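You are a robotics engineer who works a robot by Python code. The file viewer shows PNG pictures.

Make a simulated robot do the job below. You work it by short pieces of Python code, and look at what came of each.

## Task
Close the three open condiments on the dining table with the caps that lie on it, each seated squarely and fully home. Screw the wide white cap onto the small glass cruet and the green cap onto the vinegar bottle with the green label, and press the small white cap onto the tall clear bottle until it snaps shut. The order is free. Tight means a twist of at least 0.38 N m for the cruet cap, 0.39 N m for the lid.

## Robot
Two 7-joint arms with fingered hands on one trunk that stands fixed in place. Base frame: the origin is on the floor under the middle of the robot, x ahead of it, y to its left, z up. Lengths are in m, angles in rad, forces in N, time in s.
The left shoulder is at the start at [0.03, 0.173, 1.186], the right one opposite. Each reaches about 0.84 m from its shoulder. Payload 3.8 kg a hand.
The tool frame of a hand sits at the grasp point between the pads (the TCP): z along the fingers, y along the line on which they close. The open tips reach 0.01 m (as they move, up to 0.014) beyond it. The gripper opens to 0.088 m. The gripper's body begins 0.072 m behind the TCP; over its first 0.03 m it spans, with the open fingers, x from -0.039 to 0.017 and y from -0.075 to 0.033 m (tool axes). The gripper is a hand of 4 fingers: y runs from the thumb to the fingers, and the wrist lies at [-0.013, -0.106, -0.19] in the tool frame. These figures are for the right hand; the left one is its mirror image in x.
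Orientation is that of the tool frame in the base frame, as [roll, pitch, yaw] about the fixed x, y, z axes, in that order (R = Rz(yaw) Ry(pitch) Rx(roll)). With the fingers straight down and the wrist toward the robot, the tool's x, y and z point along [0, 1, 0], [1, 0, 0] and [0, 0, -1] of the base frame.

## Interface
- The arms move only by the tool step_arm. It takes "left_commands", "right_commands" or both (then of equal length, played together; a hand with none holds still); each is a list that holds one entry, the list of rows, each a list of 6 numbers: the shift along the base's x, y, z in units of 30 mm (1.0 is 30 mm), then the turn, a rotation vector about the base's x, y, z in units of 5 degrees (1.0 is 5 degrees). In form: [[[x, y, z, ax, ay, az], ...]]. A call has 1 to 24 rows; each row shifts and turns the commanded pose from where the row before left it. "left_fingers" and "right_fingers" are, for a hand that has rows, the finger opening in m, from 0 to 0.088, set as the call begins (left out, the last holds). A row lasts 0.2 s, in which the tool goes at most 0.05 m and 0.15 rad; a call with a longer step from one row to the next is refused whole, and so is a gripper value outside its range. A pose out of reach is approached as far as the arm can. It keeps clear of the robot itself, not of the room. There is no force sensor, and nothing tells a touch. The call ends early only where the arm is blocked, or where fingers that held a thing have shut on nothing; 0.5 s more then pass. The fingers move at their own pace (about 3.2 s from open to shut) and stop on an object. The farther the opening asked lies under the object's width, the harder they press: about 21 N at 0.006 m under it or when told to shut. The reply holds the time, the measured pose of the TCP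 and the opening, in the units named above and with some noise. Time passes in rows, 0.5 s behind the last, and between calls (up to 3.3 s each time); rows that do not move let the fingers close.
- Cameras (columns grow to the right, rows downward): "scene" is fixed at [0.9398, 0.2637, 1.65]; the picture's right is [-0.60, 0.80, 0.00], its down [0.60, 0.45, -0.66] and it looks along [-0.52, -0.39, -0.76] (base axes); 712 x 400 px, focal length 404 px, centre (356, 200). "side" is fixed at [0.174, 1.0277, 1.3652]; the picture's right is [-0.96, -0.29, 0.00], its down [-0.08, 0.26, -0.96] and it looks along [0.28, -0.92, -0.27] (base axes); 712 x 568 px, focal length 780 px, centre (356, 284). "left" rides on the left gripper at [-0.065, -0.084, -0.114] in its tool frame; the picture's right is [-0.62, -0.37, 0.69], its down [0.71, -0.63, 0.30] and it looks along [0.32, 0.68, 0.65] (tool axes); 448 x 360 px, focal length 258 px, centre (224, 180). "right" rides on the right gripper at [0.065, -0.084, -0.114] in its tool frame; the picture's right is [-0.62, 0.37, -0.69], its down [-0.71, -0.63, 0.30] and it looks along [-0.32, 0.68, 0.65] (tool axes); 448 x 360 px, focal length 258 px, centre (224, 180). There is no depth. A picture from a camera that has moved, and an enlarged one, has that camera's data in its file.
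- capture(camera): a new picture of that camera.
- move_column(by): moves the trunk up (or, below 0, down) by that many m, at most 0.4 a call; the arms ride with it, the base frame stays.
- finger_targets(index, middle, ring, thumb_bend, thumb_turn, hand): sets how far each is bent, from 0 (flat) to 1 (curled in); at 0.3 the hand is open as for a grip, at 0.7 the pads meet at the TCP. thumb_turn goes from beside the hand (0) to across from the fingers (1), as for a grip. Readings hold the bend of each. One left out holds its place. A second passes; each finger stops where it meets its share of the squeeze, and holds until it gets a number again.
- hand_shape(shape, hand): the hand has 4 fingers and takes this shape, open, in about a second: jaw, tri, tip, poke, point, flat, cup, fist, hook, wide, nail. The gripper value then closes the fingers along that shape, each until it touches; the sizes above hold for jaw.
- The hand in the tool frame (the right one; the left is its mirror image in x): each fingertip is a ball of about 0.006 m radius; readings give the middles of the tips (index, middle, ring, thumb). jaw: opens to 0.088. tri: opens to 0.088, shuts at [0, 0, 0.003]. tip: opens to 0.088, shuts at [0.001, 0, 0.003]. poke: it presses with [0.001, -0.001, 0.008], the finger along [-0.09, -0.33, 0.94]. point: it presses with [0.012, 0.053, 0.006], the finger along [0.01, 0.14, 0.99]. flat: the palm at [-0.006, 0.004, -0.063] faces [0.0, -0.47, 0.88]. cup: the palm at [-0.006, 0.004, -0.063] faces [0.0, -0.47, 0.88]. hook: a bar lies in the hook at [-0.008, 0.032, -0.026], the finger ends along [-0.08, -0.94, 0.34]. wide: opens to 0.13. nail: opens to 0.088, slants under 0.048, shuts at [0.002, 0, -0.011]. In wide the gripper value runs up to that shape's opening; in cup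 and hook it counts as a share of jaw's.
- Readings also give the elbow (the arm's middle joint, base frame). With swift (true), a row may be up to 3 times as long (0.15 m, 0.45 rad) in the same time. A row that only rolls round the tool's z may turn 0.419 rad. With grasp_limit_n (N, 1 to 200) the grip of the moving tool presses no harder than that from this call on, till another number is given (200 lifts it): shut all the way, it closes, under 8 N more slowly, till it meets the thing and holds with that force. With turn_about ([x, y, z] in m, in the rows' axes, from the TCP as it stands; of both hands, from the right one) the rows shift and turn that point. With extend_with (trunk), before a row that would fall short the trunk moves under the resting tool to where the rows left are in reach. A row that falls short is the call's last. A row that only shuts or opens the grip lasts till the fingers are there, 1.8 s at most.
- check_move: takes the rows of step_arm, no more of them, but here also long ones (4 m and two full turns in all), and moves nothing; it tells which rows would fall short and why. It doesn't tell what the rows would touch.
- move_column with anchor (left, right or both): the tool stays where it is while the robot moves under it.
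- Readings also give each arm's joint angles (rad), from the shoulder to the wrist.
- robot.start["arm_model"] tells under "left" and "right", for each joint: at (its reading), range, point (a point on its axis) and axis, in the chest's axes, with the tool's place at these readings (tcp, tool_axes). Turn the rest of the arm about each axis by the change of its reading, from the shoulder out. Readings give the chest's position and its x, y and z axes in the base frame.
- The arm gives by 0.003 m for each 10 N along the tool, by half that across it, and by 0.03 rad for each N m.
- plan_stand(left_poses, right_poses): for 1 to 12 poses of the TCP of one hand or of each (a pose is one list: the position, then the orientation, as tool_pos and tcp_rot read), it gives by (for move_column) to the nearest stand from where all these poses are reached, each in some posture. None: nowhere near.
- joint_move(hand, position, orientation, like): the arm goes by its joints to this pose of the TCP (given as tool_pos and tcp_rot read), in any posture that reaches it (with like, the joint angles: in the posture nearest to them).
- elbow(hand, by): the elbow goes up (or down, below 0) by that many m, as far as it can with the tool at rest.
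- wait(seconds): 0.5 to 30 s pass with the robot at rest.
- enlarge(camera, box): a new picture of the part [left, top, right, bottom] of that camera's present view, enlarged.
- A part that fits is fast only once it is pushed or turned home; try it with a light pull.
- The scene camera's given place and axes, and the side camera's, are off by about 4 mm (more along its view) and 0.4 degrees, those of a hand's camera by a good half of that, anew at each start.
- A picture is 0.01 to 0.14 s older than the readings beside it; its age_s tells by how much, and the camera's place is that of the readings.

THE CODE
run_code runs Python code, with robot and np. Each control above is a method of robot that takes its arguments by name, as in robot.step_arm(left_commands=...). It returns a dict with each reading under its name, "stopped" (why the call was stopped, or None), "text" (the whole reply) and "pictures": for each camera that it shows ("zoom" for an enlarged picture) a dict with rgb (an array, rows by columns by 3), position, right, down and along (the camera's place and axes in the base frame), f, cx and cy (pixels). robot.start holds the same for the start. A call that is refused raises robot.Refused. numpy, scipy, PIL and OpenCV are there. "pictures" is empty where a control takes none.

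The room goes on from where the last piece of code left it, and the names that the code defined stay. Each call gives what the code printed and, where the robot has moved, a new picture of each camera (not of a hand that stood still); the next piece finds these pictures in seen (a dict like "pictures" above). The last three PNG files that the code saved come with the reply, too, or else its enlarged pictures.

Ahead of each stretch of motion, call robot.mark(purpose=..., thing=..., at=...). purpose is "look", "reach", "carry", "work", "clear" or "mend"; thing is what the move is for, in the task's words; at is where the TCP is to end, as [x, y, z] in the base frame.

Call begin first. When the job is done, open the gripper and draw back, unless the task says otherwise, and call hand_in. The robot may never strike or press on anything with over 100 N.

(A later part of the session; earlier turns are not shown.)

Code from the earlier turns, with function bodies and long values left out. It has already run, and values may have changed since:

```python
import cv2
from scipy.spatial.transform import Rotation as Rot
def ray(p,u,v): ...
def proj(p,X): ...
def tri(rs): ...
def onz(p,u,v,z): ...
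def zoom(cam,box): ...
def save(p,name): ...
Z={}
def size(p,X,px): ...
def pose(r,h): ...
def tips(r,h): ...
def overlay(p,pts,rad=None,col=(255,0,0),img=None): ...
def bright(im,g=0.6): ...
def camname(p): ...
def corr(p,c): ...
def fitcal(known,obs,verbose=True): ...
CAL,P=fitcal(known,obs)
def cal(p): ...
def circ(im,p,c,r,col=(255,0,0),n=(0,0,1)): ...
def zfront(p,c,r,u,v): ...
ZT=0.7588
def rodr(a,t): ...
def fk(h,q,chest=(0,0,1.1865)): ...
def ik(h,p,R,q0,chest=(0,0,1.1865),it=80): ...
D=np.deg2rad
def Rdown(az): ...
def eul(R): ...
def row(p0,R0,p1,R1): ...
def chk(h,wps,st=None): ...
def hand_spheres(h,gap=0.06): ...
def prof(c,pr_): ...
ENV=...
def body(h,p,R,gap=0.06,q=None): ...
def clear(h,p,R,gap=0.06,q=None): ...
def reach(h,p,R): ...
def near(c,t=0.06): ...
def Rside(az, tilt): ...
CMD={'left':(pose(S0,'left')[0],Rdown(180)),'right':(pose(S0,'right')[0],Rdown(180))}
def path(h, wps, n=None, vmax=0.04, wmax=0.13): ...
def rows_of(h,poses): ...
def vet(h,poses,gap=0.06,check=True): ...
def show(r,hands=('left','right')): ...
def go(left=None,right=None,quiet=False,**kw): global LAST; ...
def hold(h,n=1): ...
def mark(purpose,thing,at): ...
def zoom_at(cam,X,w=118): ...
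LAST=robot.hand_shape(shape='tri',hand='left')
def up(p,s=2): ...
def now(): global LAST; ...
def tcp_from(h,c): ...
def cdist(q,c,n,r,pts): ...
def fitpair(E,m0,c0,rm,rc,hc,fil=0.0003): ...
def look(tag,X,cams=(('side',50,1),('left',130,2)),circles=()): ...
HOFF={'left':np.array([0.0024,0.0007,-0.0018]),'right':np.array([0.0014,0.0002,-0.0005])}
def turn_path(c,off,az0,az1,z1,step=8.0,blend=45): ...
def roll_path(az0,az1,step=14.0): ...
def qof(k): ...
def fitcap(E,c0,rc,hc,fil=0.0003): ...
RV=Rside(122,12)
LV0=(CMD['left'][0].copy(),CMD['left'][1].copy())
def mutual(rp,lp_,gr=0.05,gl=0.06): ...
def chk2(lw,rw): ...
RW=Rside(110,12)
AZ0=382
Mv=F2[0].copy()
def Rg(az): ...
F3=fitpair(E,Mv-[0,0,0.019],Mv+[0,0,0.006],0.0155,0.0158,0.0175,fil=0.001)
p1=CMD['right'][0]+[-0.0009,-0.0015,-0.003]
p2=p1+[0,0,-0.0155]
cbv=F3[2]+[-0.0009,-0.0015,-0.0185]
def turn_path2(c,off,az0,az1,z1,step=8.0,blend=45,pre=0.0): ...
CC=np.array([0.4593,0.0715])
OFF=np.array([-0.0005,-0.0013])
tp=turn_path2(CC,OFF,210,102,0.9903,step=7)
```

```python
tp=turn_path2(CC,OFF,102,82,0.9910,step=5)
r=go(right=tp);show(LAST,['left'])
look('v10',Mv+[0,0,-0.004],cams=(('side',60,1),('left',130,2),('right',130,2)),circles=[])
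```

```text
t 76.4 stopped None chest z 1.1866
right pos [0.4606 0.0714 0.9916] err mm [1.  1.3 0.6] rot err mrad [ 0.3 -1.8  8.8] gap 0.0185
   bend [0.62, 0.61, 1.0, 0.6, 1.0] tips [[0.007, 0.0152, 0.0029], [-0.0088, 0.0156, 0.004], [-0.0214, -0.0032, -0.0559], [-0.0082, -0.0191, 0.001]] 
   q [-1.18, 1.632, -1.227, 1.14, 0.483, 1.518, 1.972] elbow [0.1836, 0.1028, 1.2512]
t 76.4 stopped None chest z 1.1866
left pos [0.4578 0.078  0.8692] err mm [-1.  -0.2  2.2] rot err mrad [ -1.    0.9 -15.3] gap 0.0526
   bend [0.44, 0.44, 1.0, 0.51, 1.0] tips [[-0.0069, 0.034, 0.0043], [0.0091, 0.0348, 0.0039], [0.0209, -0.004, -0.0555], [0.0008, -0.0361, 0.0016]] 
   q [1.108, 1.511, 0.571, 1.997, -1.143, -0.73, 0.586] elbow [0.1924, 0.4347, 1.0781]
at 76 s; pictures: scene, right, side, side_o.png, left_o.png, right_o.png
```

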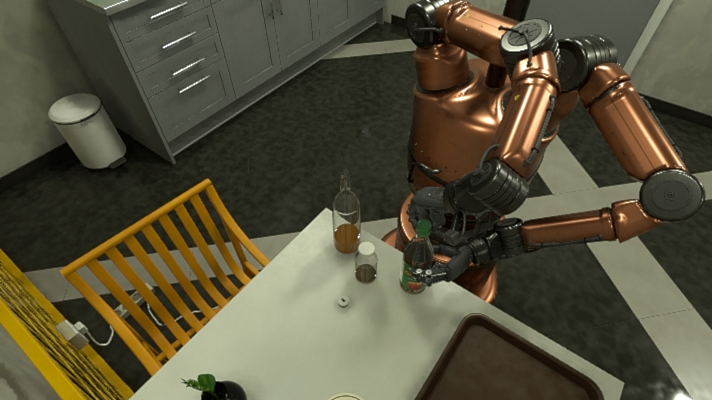

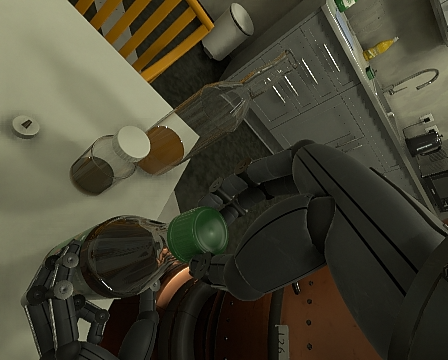

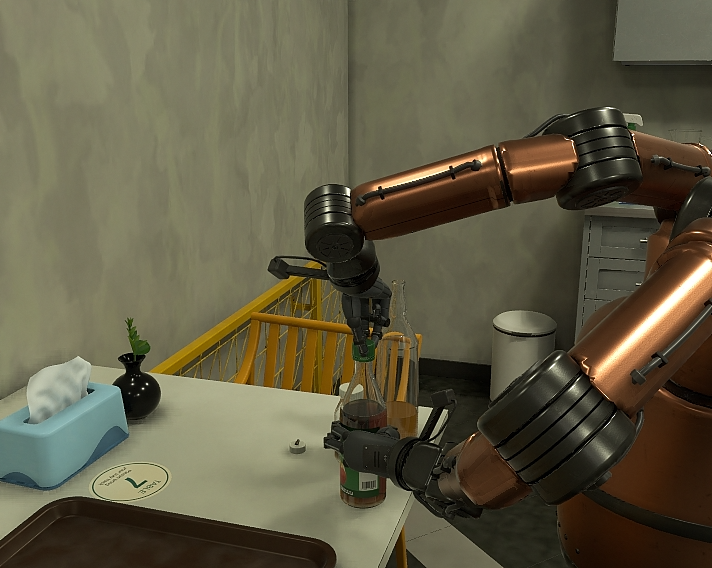

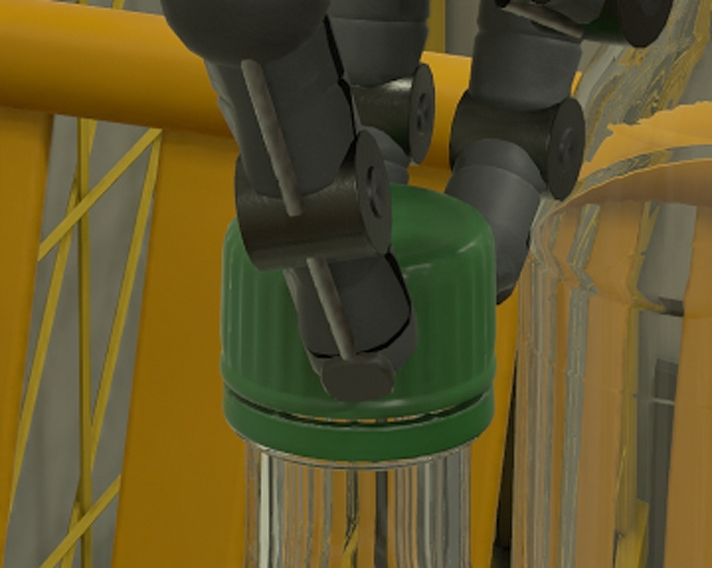

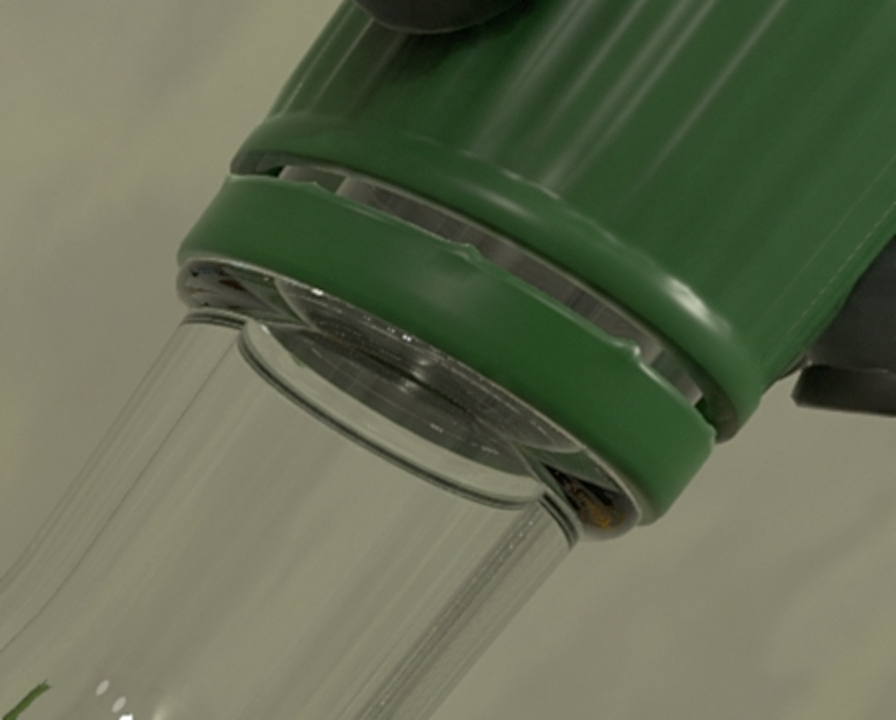

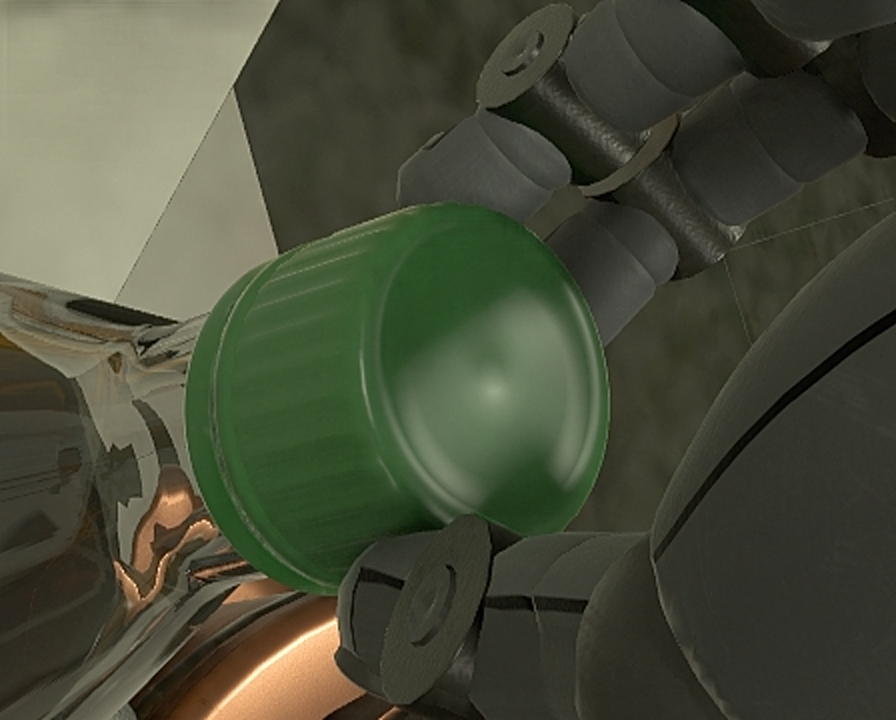

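```python
tp=turn_path2(CC,OFF,82,68,0.9910,step=4)
r=go(right=tp);show(LAST,['left'])
look('v11',Mv+[0,0,-0.004],cams=(('side',60,1),('left',130,2),('right',130,2)),circles=[])
```

```text
t 77.9 stopped None chest z 1.1866
right pos [0.4585 0.0724 0.9923] err mm [-0.8  2.3  1.3] rot err mrad [-4.2  4.1 -5.8] gap 0.0182
   bend [0.62, 0.64, 1.0, 0.6, 1.0] tips [[0.0061, 0.0159, 0.0027], [-0.0067, 0.0134, 0.0032], [-0.0214, -0.0032, -0.0559], [-0.0066, -0.0199, 0.0019]] 
   q [-1.073, 1.642, -1.23, 0.99, 0.539, 1.703, 2.194] elbow [0.2112, 0.088, 1.2418]
t 77.9 stopped None chest z 1.1866
left pos [0.4579 0.078  0.8692] err mm [-0.9 -0.2  2.2] rot err mrad [ -0.3   2.  -10.2] gap 0.0525
   bend [0.44, 0.44, 1.0, 0.51, 0.99] tips [[-0.0073, 0.0347, 0.0042], [0.0091, 0.0348, 0.0039], [0.0209, -0.004, -0.0555], [-0.0003, -0.0355, 0.0022]] 
   q [1.108, 1.511, 0.571, 1.998, -1.138, -0.733, 0.581] elbow [0.1924, 0.4347, 1.0781]
at 78 s; pictures: scene, right, side, side_o.png, left_o.png, right_o.png
```

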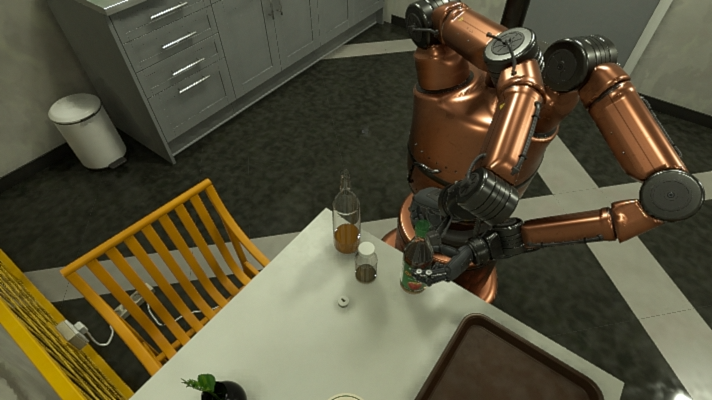

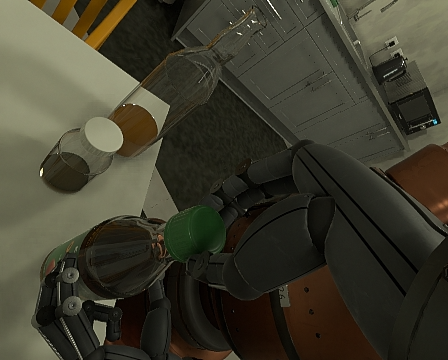

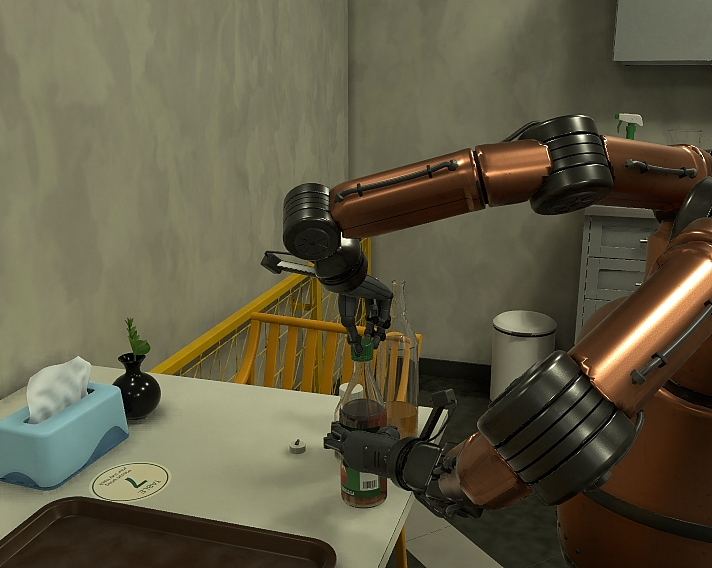

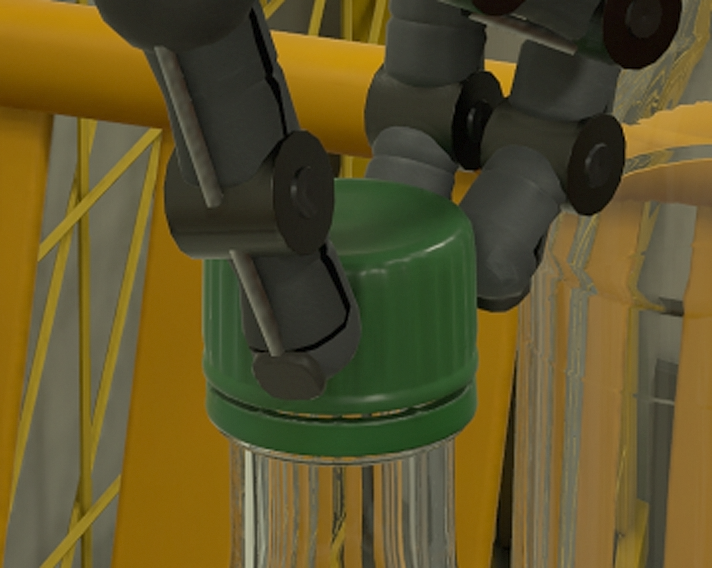

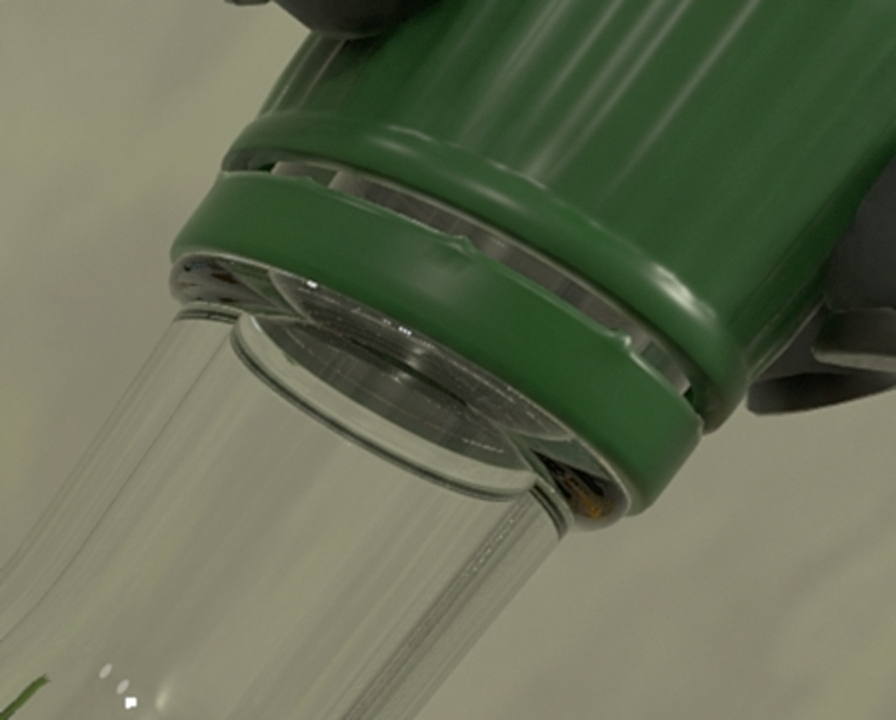

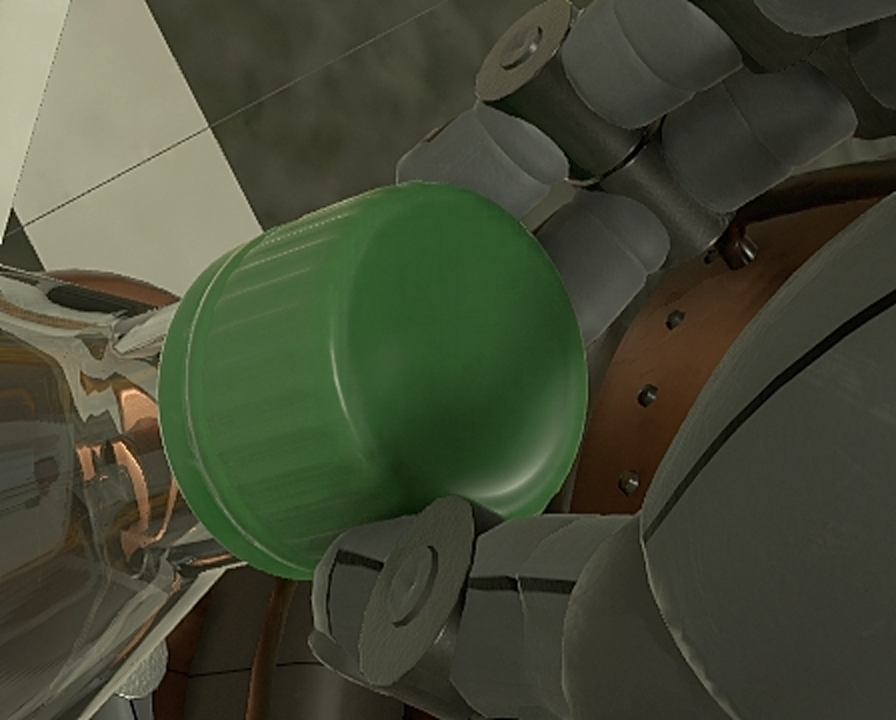

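```python
from scipy.ndimage import map_coordinates, gaussian_filter1d
# gap cap-ring in the left camera: align on the ring, then on the cap's lower rim
def G(k): 
    a=Z[k]['rgb'].astype(np.float32);return cv2.GaussianBlur((a[...,1]-a[...,0])/(a[...,1]+a[...,0]+1),(0,0),1.0)
org={'v7_left':(515,265),'v8_left':(495,248),'v9_left':(497,260),'v10_left':(473,250),'v11_left':(465,243)}
t=np.array([np.cos(D(27)),np.sin(D(27))]);nn=np.array([t[1],-t[0]])
for k,o in org.items():
    g=G(k);gaps=[]
    for s in list(range(-110,-35,5))+list(range(30,100,5)):
        d=np.arange(-35,100,0.25);pts=np.array(o)+s*t+d[:,None]*nn;v=map_coordinates(g,[pts[:,1],pts[:,0]],order=1)
        thr=(np.median(v[:30])+np.percentile(v,3))/2;idx=np.where(v<thr)[0]
        seg=np.split(idx,np.where(np.diff(idx)>1)[0]+1)[0];gaps.append(d[seg[-1]]-d[seg[0]])
    print(k,round(np.mean(gaps),2),round(np.median(gaps),2))
# forward kinematics from the joint readings
for az,q in((210,[-0.696,0.805,-0.276,2.042,0.419,-0.209,-0.511]),(102,[-1.309,1.6,-1.204,1.351,0.428,1.234,1.691]),(82,[-1.18,1.632,-1.227,1.14,0.483,1.518,1.972]),(68,[-1.073,1.642,-1.23,0.99,0.539,1.703,2.194])):
    p,R,_,_=fk('right',q);print(az,p,Rot.from_matrix(R@Rg(az).T).as_rotvec()*1000)
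for k,az in(('v9',102),('v10',82),('v11',68)):
    p,R=tcp_from('right',Z[k+'_right']);p2,R2=tcp_from('left',Z[k+'_left']);print(k,p,Rot.from_matrix(R@Rg(az).T).as_rotvec()*1000,Rot.from_matrix(R2@RW.T).as_rotvec()*1000)
# unwrapped cap side in the side camera
rows=[]
for k,(u0,u1,vb) in(('v8_side',(221,496,365)),('v9_side',(231,507,365)),('v10_side',(221,497,368)),('v11_side',(203,479,362))):
    a=Z[k]['rgb'][...,1].astype(np.float32);th=D(np.arange(-70,70,0.15));c=(u0+u1)/2;rr=(u1-u0)/2*0.98
    zz=np.arange(-115,25,1.0);U=c+rr*np.sin(th)[None]+0*zz[:,None];V=vb+rr*0.36*np.cos(th)[None]+zz[:,None]
    im=map_coordinates(a,[V,U],order=1);im=im-gaussian_filter1d(im,50,axis=1);rows.append(np.clip(128+im*14,0,255).astype(np.uint8))
save(np.vstack(rows),'unwrap.png')
print(LAST['text'])
```

```text
v7_left 84.47 102.5
v8_left 44.07 55.25
v9_left 29.74 33.5
v10_left 25.49 30.25
v11_left 29.58 29.75
210 [0.4594 0.0727 0.9939] [ 0.6047 -3.5154 -2.7817]
102 [0.4579 0.0712 0.9932] [-5.894   0.5844 10.9585]
82 [0.4583 0.072  0.9935] [-0.8174 -1.5462  9.9474]
68 [0.4583 0.0709 0.9942] [-3.2511  0.5257 -6.0146]
v9 [0.4578 0.0716 0.9913] [-5.9477  0.3512 11.5459] [-0.8913  1.5085 -6.6312]
v10 [0.4576 0.0726 0.992 ] [-2.3348 -0.9086 10.9314] [ -2.2786   3.9474 -14.5568]
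v11 [0.458  0.0719 0.9916] [-4.567   0.8385 -3.2576] [ -2.9946   3.5217 -10.289 ]
clock: 77.9
left_tool_pos: [0.4579, 0.078, 0.8692]
left_tcp_rot: [-3.132, 1.361, 1.919]
left_finger_gap: 0.0525
left_shape: tri
left_bend: [0.44, 0.44, 1.0, 0.51, 0.99]
left_fingertips: [[-0.0073, 0.0347, 0.0042], [0.0091, 0.0348, 0.0039], [0.0209, -0.004, -0.0555], [-0.0003, -0.0355, 0.0022]]
left_joint angles: [1.108, 1.511, 0.571, 1.998, -1.138, -0.733, 0.581]
left_elbow: [0.1924, 0.4347, 1.0781]
right_tool_pos: [0.4585, 0.0724, 0.9923]
right_tcp_rot: [3.116, 0.019, -0.39]
right_finger_gap: 0.0182
right_shape: tri
right_bend: [0.62, 0.64, 1.0, 0.6, 1.0]
right_fingertips: [[0.0061, 0.0159, 0.0027], [-0.0067, 0.0134, 0.0032], [-0.0214, -0.0032, -0.0559], [-0.0066, -0.0199, 0.0019]]
right_joint angles: [-1.073, 1.642, -1.23, 0.99, 0.539, 1.703, 2.194]
right_elbow: [0.2112, 0.088, 1.2418]
right joints allow a turn about the tool's z of: [0.873, -5.934]
trunk travel left (down, up): [-0.193, 0.397]
chest position: [0.0001, 0.0007, 1.1866]
chest axes: [[1.0, 0.0, -0.0005], [0.0, 1.0, -0.0002], [0.0005, 0.0002, 1.0]]
at 78 s; pictures: unwrap.png
```

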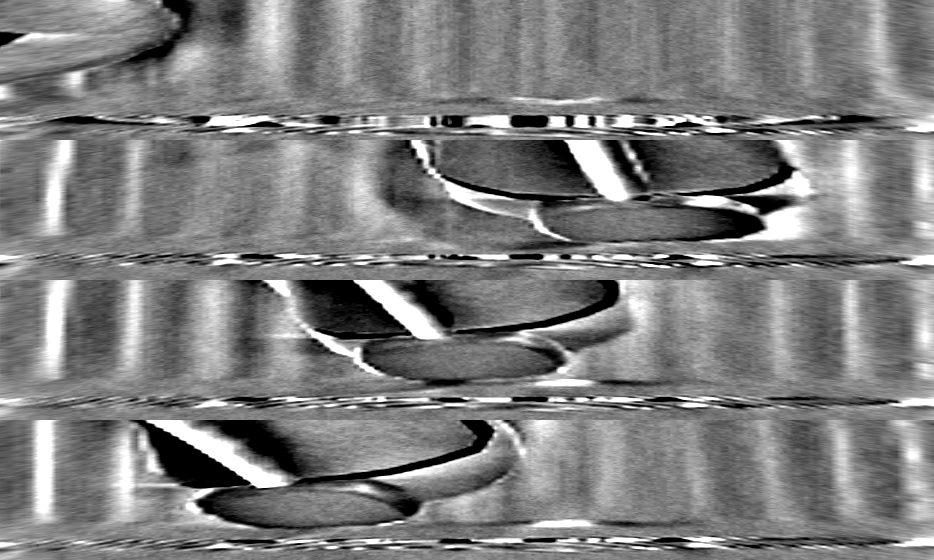

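```python
before=LAST
r=go(right=hold('right'),right_fingers=0.042);show(LAST,['left'])
for h in('left','right'):
    print(h,Rot.from_matrix(pose(before,h)[1]@pose(LAST,h)[1].T).as_rotvec()*1000,(pose(before,h)[0]-pose(LAST,h)[0])*1000,np.array(before[h+'_joint angles'])-LAST[h+'_joint angles'])
look('v12',Mv+[0,0,-0.004],cams=(('side',60,1),('left',130,2),('right',130,2)),circles=[])
```

```text
t 79.0 stopped None chest z 1.1866
right pos [0.4588 0.0723 0.9928] err mm [-0.5  2.2  1.8] rot err mrad [-5.1  4.4  3.3] gap 0.0421
   bend [0.51, 0.51, 0.96, 0.51, 1.0] tips [[0.0068, 0.0269, 0.0032], [-0.0076, 0.0271, 0.0028], [-0.0208, -0.0059, -0.0485], [-0.0014, -0.028, 0.0042]] 
   q [-1.075, 1.642, -1.229, 0.991, 0.536, 1.7, 2.185] elbow [0.2093, 0.0884, 1.2461]
t 79.0 stopped None chest z 1.1866
left pos [0.4575 0.078  0.8689] err mm [-1.3 -0.2  1.9] rot err mrad [-0.4  2.   0.8] gap 0.0541
   bend [0.44, 0.44, 1.0, 0.5, 0.99] tips [[-0.0056, 0.0337, 0.0042], [0.0079, 0.0342, 0.0041], [0.0209, -0.004, -0.0555], [-0.0003, -0.0355, 0.0022]] 
   q [1.11, 1.517, 0.569, 2.004, -1.122, -0.747, 0.564] elbow [0.1918, 0.4322, 1.0772]
left [ -0.  -0. -11.] [0.4 0.  0.3] [-0.002 -0.006  0.002 -0.006 -0.016  0.014  0.017]
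right [ 0.9264 -0.376  -9.019 ] [-0.3  0.1 -0.5] [ 0.002  0.    -0.001 -0.001  0.003  0.003  0.009]
at 79 s; pictures: scene, right, side, side_o.png, left_o.png, right_o.png
```

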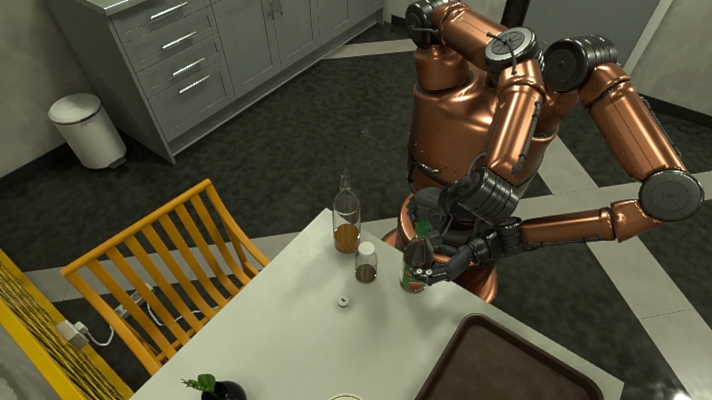

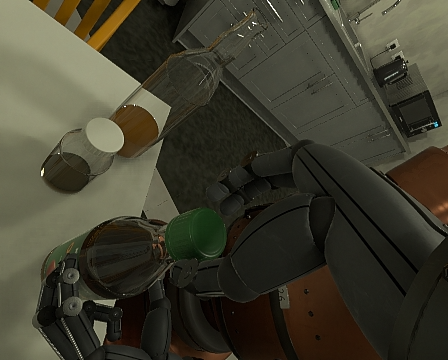

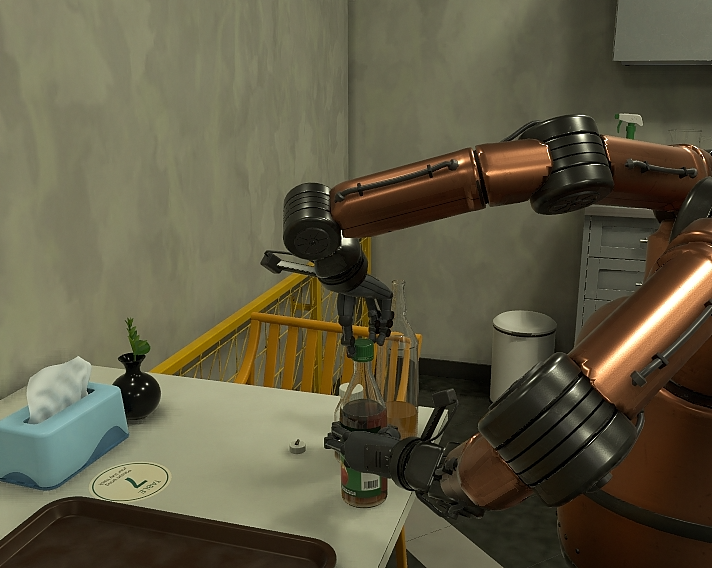

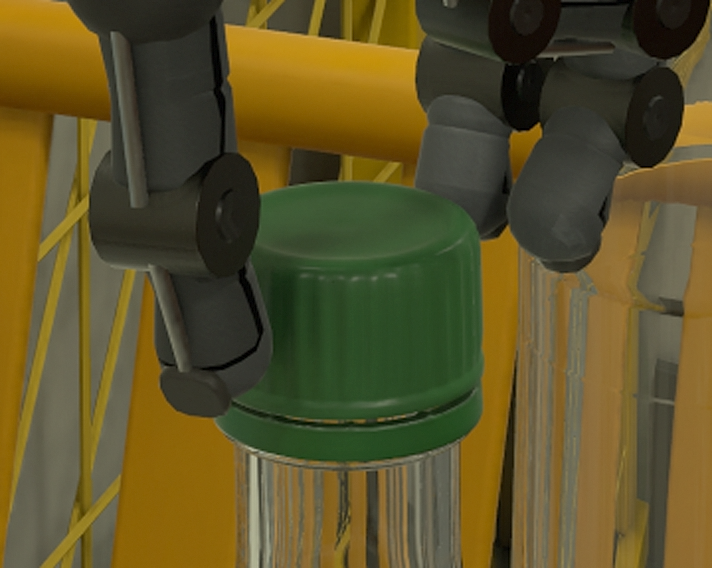

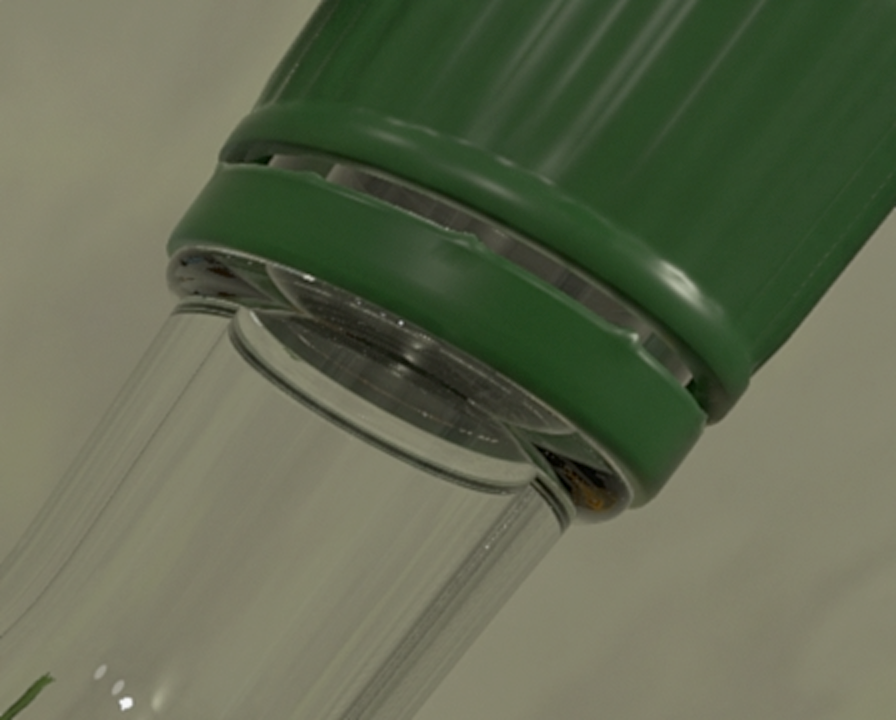

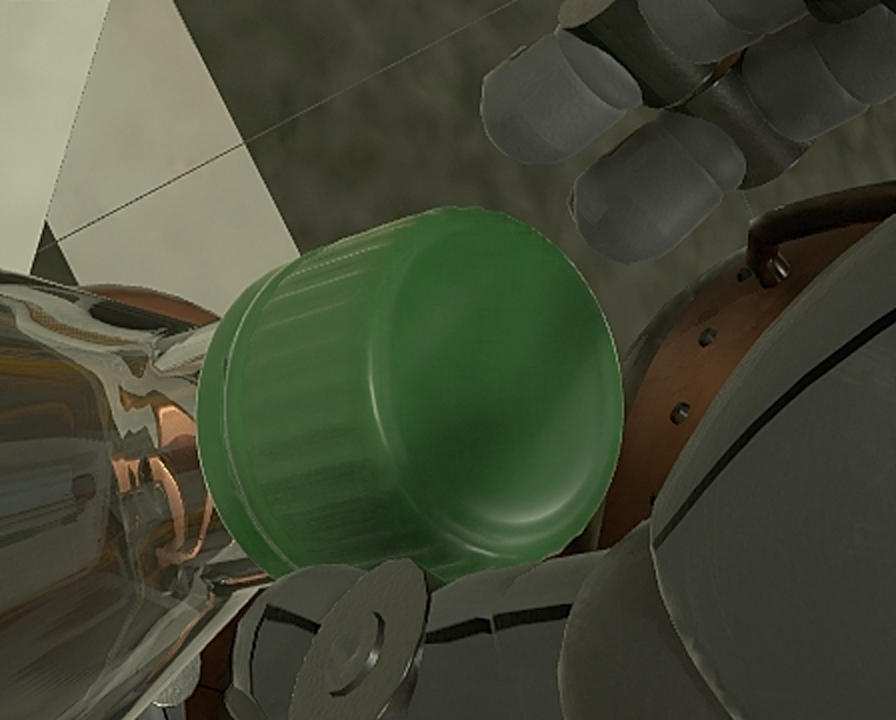

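```python
pR=CMD['right'][0]
rp=path('right',[(pR+[0,0,0.025],Rg(68)),(pR+[0.008,-0.008,0.045],Rdown(72)),([0.54,-0.005,1.03],Rdown(92)),([0.585,-0.03,0.99],Rdown(108))],vmax=0.02)
pb=LV0[0].copy();pb[2]=0.868
lp=hold('left',4)+path('left',[(CMD['left'][0]+[0.001,0,0.012],RW),(CMD['left'][0]+[0.025,0.005,0.018],Rside(111,12)),(pb+[-0.025,-0.004,0.017],Rside(121,12)),(pb+[-0.002,0,0.010],RV)],n=17)+[(pb+[0,0,0.005],RV),(pb+[0,0,0.002],RV),(pb,RV)]
vet('right',rp,0.042,False);print(mutual(rp,lp,0.042));t=chk2(lp,rp);print(t)
cl=[]
for i,(p,R) in enumerate(lp):
    c=p+R[:,2]*0.0035;dz=p[2]-0.867;ENV['vin']=prof(c,[(ZT,.034),(0.895+dz,.034),(0.96+dz,.016),(0.997+dz,.016)]);cl.append(clear('right',*rp[min(i,len(rp)-1)],0.042)['vin'])
print(cl)
if 'every row' in t and min(cl[3:])>0.015:
    mark('carry','vinegar bottle',pb)
    r=go(left=lp,right=rp)
    look('v13',P['vin']-[0,0,0.11],cams=(('side',240,1),('scene',118,1)),circles=[(P['vin'],0.013,(255,0,0)),([*P['vin'][:2],ZT+0.005],0.033,(0,0,255))])
```

```text
right 13 rows; max step 0.02169859229992548 0.08205344118227709 {'tall': 0.084, 'cru': 0.109, 'vin': -0.0, 'vase': 0.267, 'tray': 0.234, 'tissue': 0.291, 'table': 0.22} q [-0.9182  1.5582 -1.2329  1.1129  0.3506  1.0855  1.4882]
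[0.095, 0.111, 0.131, 0.135, 0.132, 0.13, 0.136, 0.141, 0.144, 0.138, 0.129, 0.124, 0.123, 0.127, 0.133, 0.138, 0.133, 0.126, 0.123, 0.124, 0.125, 0.129, 0.132, 0.133]
every row is in reach
left fingertips at the last pose, as now bent (base frame): [[0.772, 0.144, 0.873], [0.771, 0.147, 0.859], [0.707, 0.178, 0.859], [0.711, 0.11, 0.868]]
right fingertips at the last pose, as now bent (base frame): [[0.6, -0.052, 0.989], [0.587, -0.057, 0.989], [0.563, -0.03, 1.04], [0.575, -0.003, 0.989]]
[-0.0, 0.008, 0.027, 0.029, 0.027, 0.026, 0.031, 0.042, 0.052, 0.062, 0.071, 0.079, 0.081, 0.081, 0.083, 0.088, 0.096, 0.106, 0.118, 0.13, 0.133, 0.139, 0.141, 0.143]
t 84.1 stopped None chest z 1.1855
left pos [0.7416 0.1307 0.868 ] err mm [ 0.7 -0.   0. ] rot err mrad [-2.7 -0.6 -0.8] gap 0.0549
   bend [0.44, 0.45, 1.0, 0.48, 0.99] tips [[-0.0069, 0.0342, 0.004], [0.0082, 0.034, 0.003], [0.0209, -0.004, -0.0555], [-0.0003, -0.0355, 0.0022]] 
   q [0.585, 1.738, 0.773, 0.799, -1.482, -0.424, 1.433] elbow [0.3035, 0.289, 1.0592]
right pos [ 0.5847 -0.0285  0.9923] err mm [-0.3  1.5  2.3] rot err mrad [-1.6  6.8 -6.2] gap 0.0423
   bend [0.5, 0.51, 0.95, 0.52, 1.0] tips [[0.008, 0.027, 0.0033], [-0.0076, 0.0271, 0.0028], [-0.0215, -0.0064, -0.0473], [0.0001, -0.0281, 0.0026]] 
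   q [-0.922, 1.552, -1.23, 1.11, 0.344, 1.1, 1.492] elbow [0.256, 0.0493, 1.2651]
at 84 s; pictures: scene, right, left, side, side_o.png, scene_o.png
```

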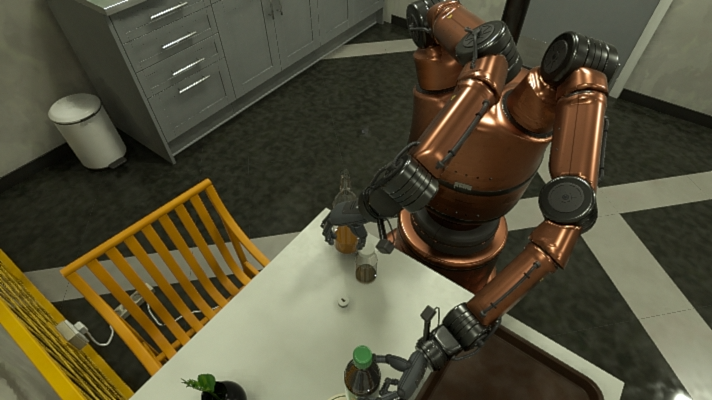

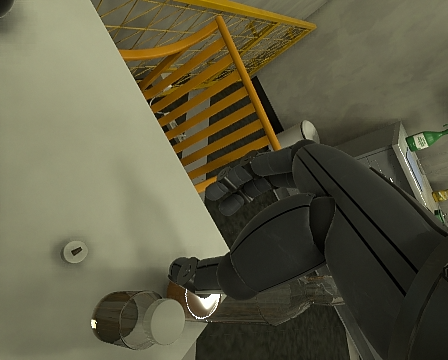

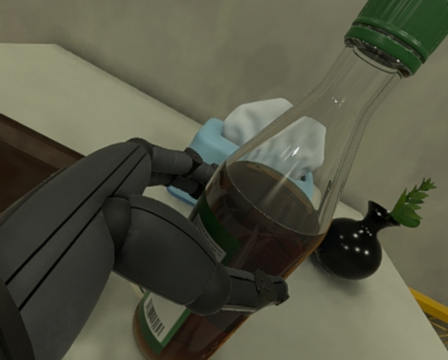

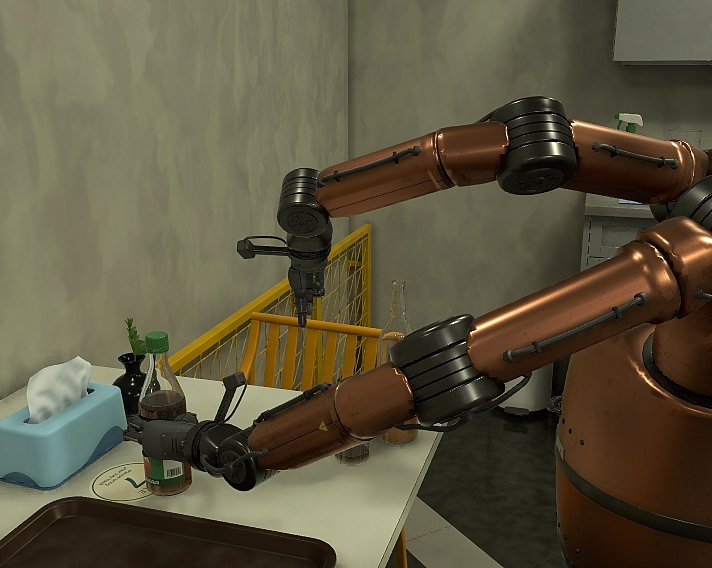

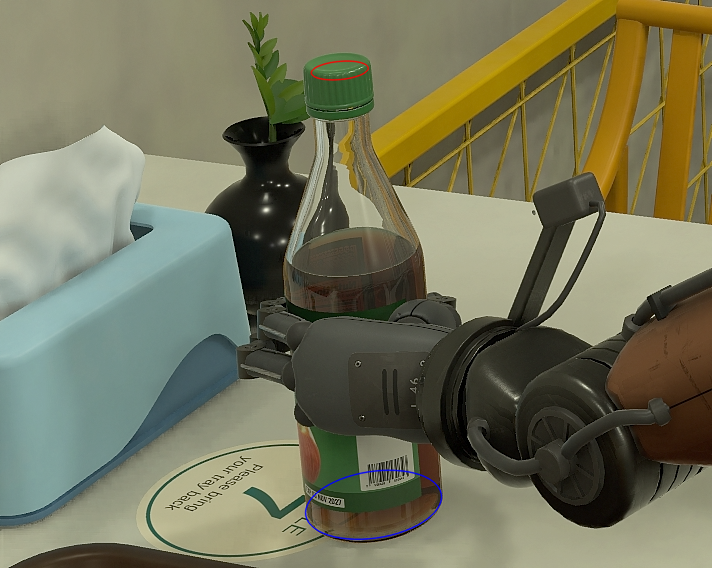

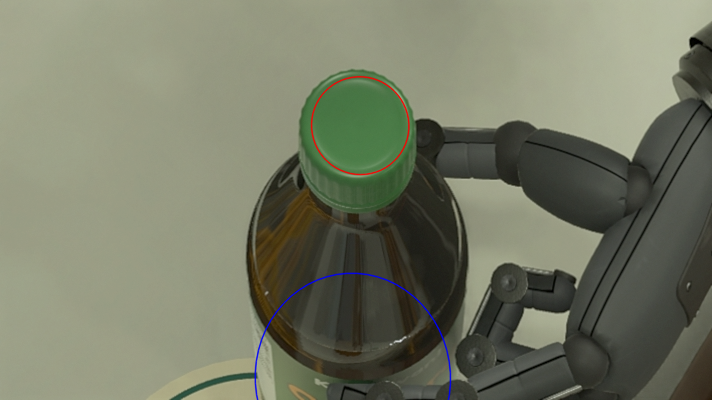

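```python
ENV['vin']=prof(P['vin'],[(ZT,.034),(0.895,.034),(0.96,.016),(0.997,.016)])
park=np.array([0.56,0.34,0.93])
mark('clear','vinegar bottle',park)
r=go(left=hold('left'),left_fingers=0.088,quiet=True)
lp=path('left',[(pb-RV[:,2]*0.05,RV),(pb-RV[:,2]*0.10,RV),(park,RV)],vmax=0.03)
vet('left',lp,0.088)
r=go(left=lp)
AZS=112
psh=np.array([P['small'][0],P['small'][1]-0.001,0.797])
rp=path('right',[([0.602,-0.031,0.88],Rdown(AZS)),(psh,Rdown(AZS))],vmax=0.03)
vet('right',rp+[(psh-[0,0,0.027],Rdown(AZS))],0.042);print(reach('right',psh-[0,0,0.027],Rdown(AZS)))
```

```text
left 12 rows; max step 0.02883678145739055 2.755999573612636e-16 {'tall': 0.278, 'cru': 0.197, 'vin': 0.01, 'vase': 0.217, 'tray': 0.055, 'tissue': 0.097, 'table': 0.08} q [ 1.2319  1.2299  0.6844  1.562  -1.6504 -0.607   1.5173]
every row is in reach
left fingertips at the last pose, as now bent (base frame): [[0.603, 0.363, 0.937], [0.604, 0.364, 0.922], [0.528, 0.38, 0.919], [0.517, 0.312, 0.93]]
t 88.2 stopped None chest z 1.1856
left pos [0.5595 0.3403 0.9306] err mm [-0.5  0.3  0.6] rot err mrad [-2.7 -0.6 -0.8] gap 0.086
   bend [0.3, 0.3, 0.95, 0.18, 0.97] tips [[-0.0071, 0.0496, 0.0029], [0.0074, 0.0496, 0.0039], [0.0208, -0.0063, -0.0466], [-0.0004, -0.0511, 0.0012]] 
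   q [1.237, 1.234, 0.695, 1.562, -1.658, -0.602, 1.522] elbow [0.1525, 0.4732, 1.1657]
right 10 rows; max step 0.02754856694527977 0.017206624855840572 {'tall': 0.09, 'cru': 0.016, 'vin': 0.064, 'vase': 0.236, 'tray': 0.149, 'tissue': 0.233, 'table': -0.0} q [-0.5815  1.9874 -1.2168  0.6051  0.3649  0.9997  1.7222]
every row is in reach
right fingertips at the last pose, as now bent (base frame): [[0.618, -0.052, 0.769], [0.604, -0.057, 0.769], [0.579, -0.032, 0.819], [0.59, -0.004, 0.769]]
0.613
at 88 s; pictures: scene, left, side
```

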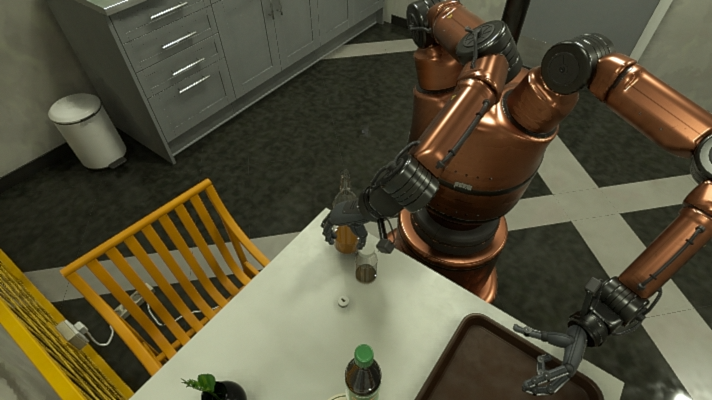

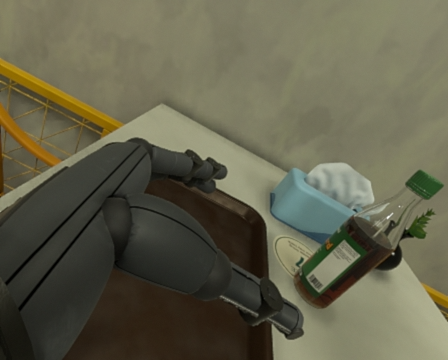

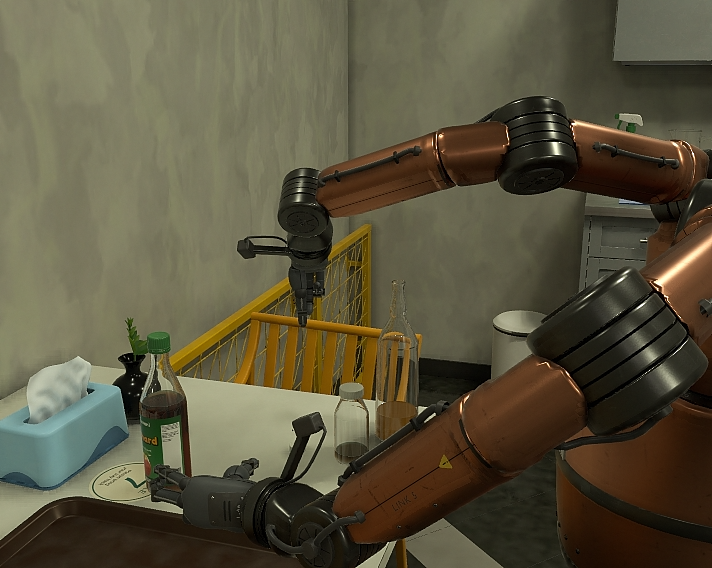

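```python
psh=np.array([P['small'][0],P['small'][1]-0.001,0.790])
rp=path('right',[([0.602,-0.031,0.88],Rdown(AZS)),(psh,Rdown(AZS))],vmax=0.03)
mark('reach','small white cap',[psh[0],psh[1],0.770])
r=go(right=rp,right_fingers=0.038)
T=tips(LAST,'right')
for cam,w,s in(('scene',80,1),('side',70,1),('right',150,2)):
    z=up(zoom_at(cam,P['small']+[0,0,0.008],w),s);Z['s1_'+cam]=z;q=cal(z)
    im=overlay(q,T[[0,1,3]],0.006,img=bright(q['rgb'],0.7))
    circ(im,q,P['small'],0.0131);circ(im,q,[*P['small'][:2],ZT],0.0131,(0,0,255));save(im,cam+'_o.png')
```

```text
t 91.1 stopped None chest z 1.1856
right pos [ 0.5999 -0.0304  0.7921] err mm [-0.5  0.3  2.1] rot err mrad [-1.5  4.8  1. ] gap 0.0373
   bend [0.53, 0.53, 0.95, 0.52, 1.0] tips [[0.0073, 0.0246, 0.0031], [-0.0081, 0.0249, 0.0029], [-0.0213, -0.0062, -0.046], [-0.0006, -0.0257, 0.0017]] 
   q [-0.642, 1.925, -1.169, 0.717, 0.34, 0.974, 1.689] elbow [0.2885, 0.0127, 1.122]
at 91 s; pictures: scene, right, side, scene_o.png, side_o.png, right_o.png
```

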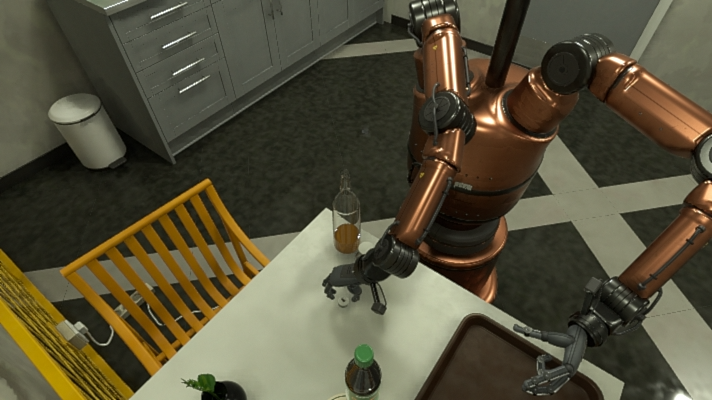

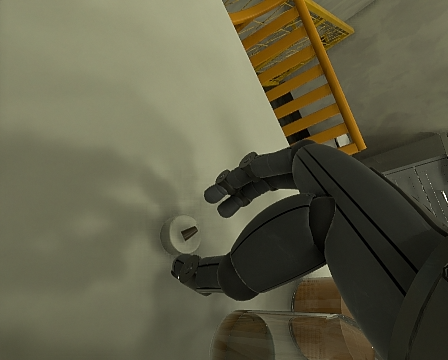

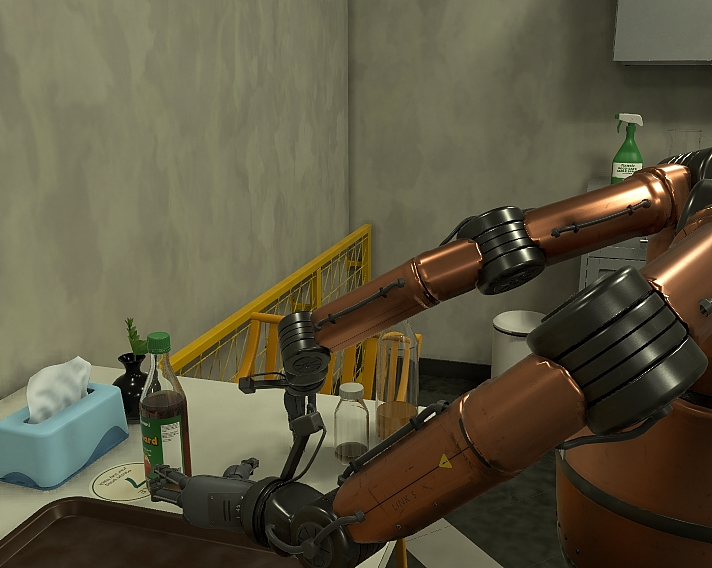

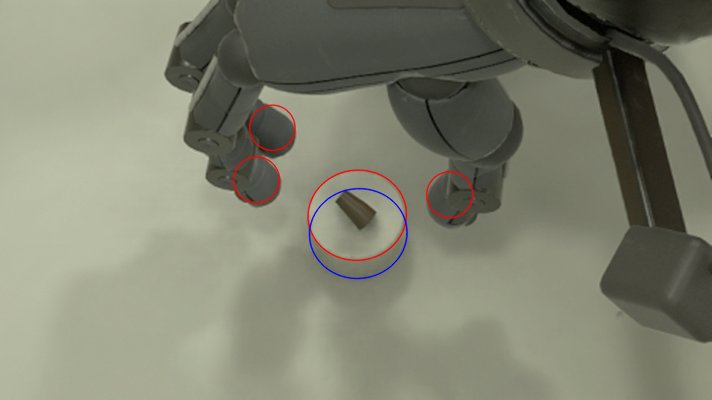

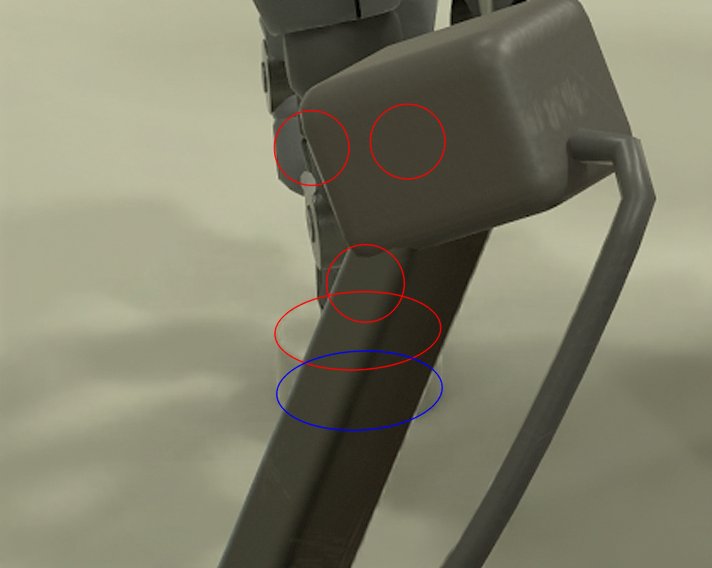

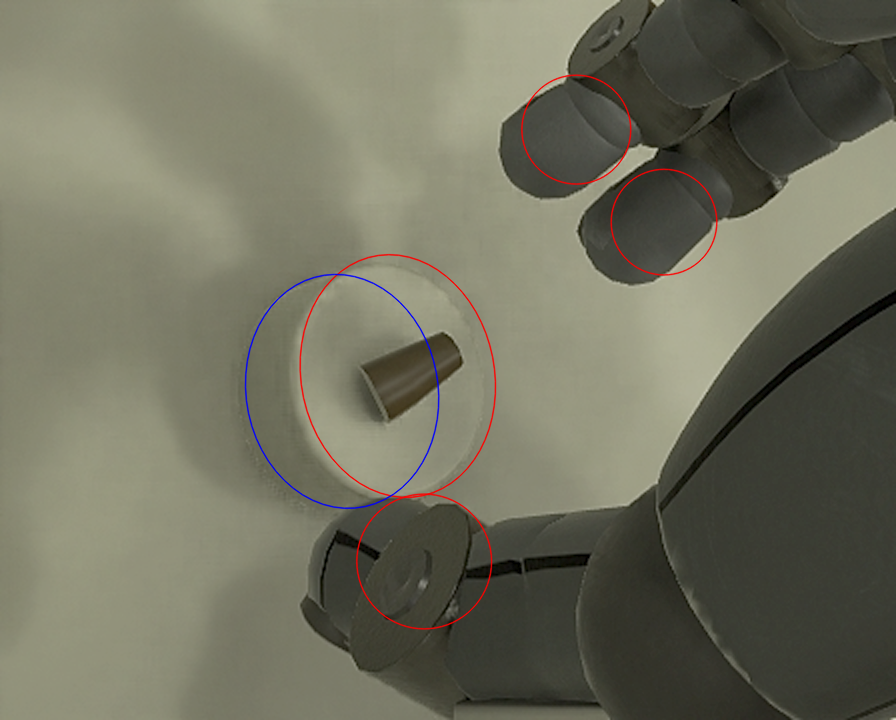

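```python
ps=np.array([psh[0]+0.0007,psh[1]+0.0002,0.7686])
r=go(right=path('right',[(ps,Rdown(AZS))],vmax=0.009))
r=go(right=hold('right'),right_fingers=0.0);G_small=LAST
HOFF['right']=np.zeros(3)
look('s2',P['small']-[0,0,0.003],cams=(('scene',60,1),('right',110,2)),circles=[([*P['small'][:2],ZT],0.0131,(0,0,255))])
```

```text
t 92.4 stopped None chest z 1.1856
right pos [ 0.6005 -0.0307  0.7712] err mm [-0.6 -0.2  2.6] rot err mrad [-1.9  5.7 -1. ] gap 0.0373
   bend [0.53, 0.53, 0.95, 0.52, 1.0] tips [[0.0073, 0.0246, 0.0031], [-0.0081, 0.0249, 0.0029], [-0.0213, -0.0062, -0.046], [-0.0006, -0.0257, 0.0017]] 
   q [-0.571, 1.979, -1.189, 0.588, 0.325, 1.011, 1.735] elbow [0.2911, -0.0051, 1.0964]
t 93.9 stopped None chest z 1.1858
right pos [ 0.6006 -0.0305  0.7716] err mm [-0.5  0.   3. ] rot err mrad [-1.5  4.8  1. ] gap 0.0185
   bend [0.62, 0.62, 0.97, 0.6, 1.0] tips [[0.0084, 0.0138, 0.0036], [-0.0071, 0.0147, 0.0026], [-0.0203, -0.0056, -0.0491], [-0.0005, -0.016, 0.0021]] 
   q [-0.571, 1.977, -1.189, 0.59, 0.325, 1.009, 1.733] elbow [0.2911, -0.0051, 1.0964]
at 94 s; pictures: scene, right, side, scene_o.png, right_o.png
```

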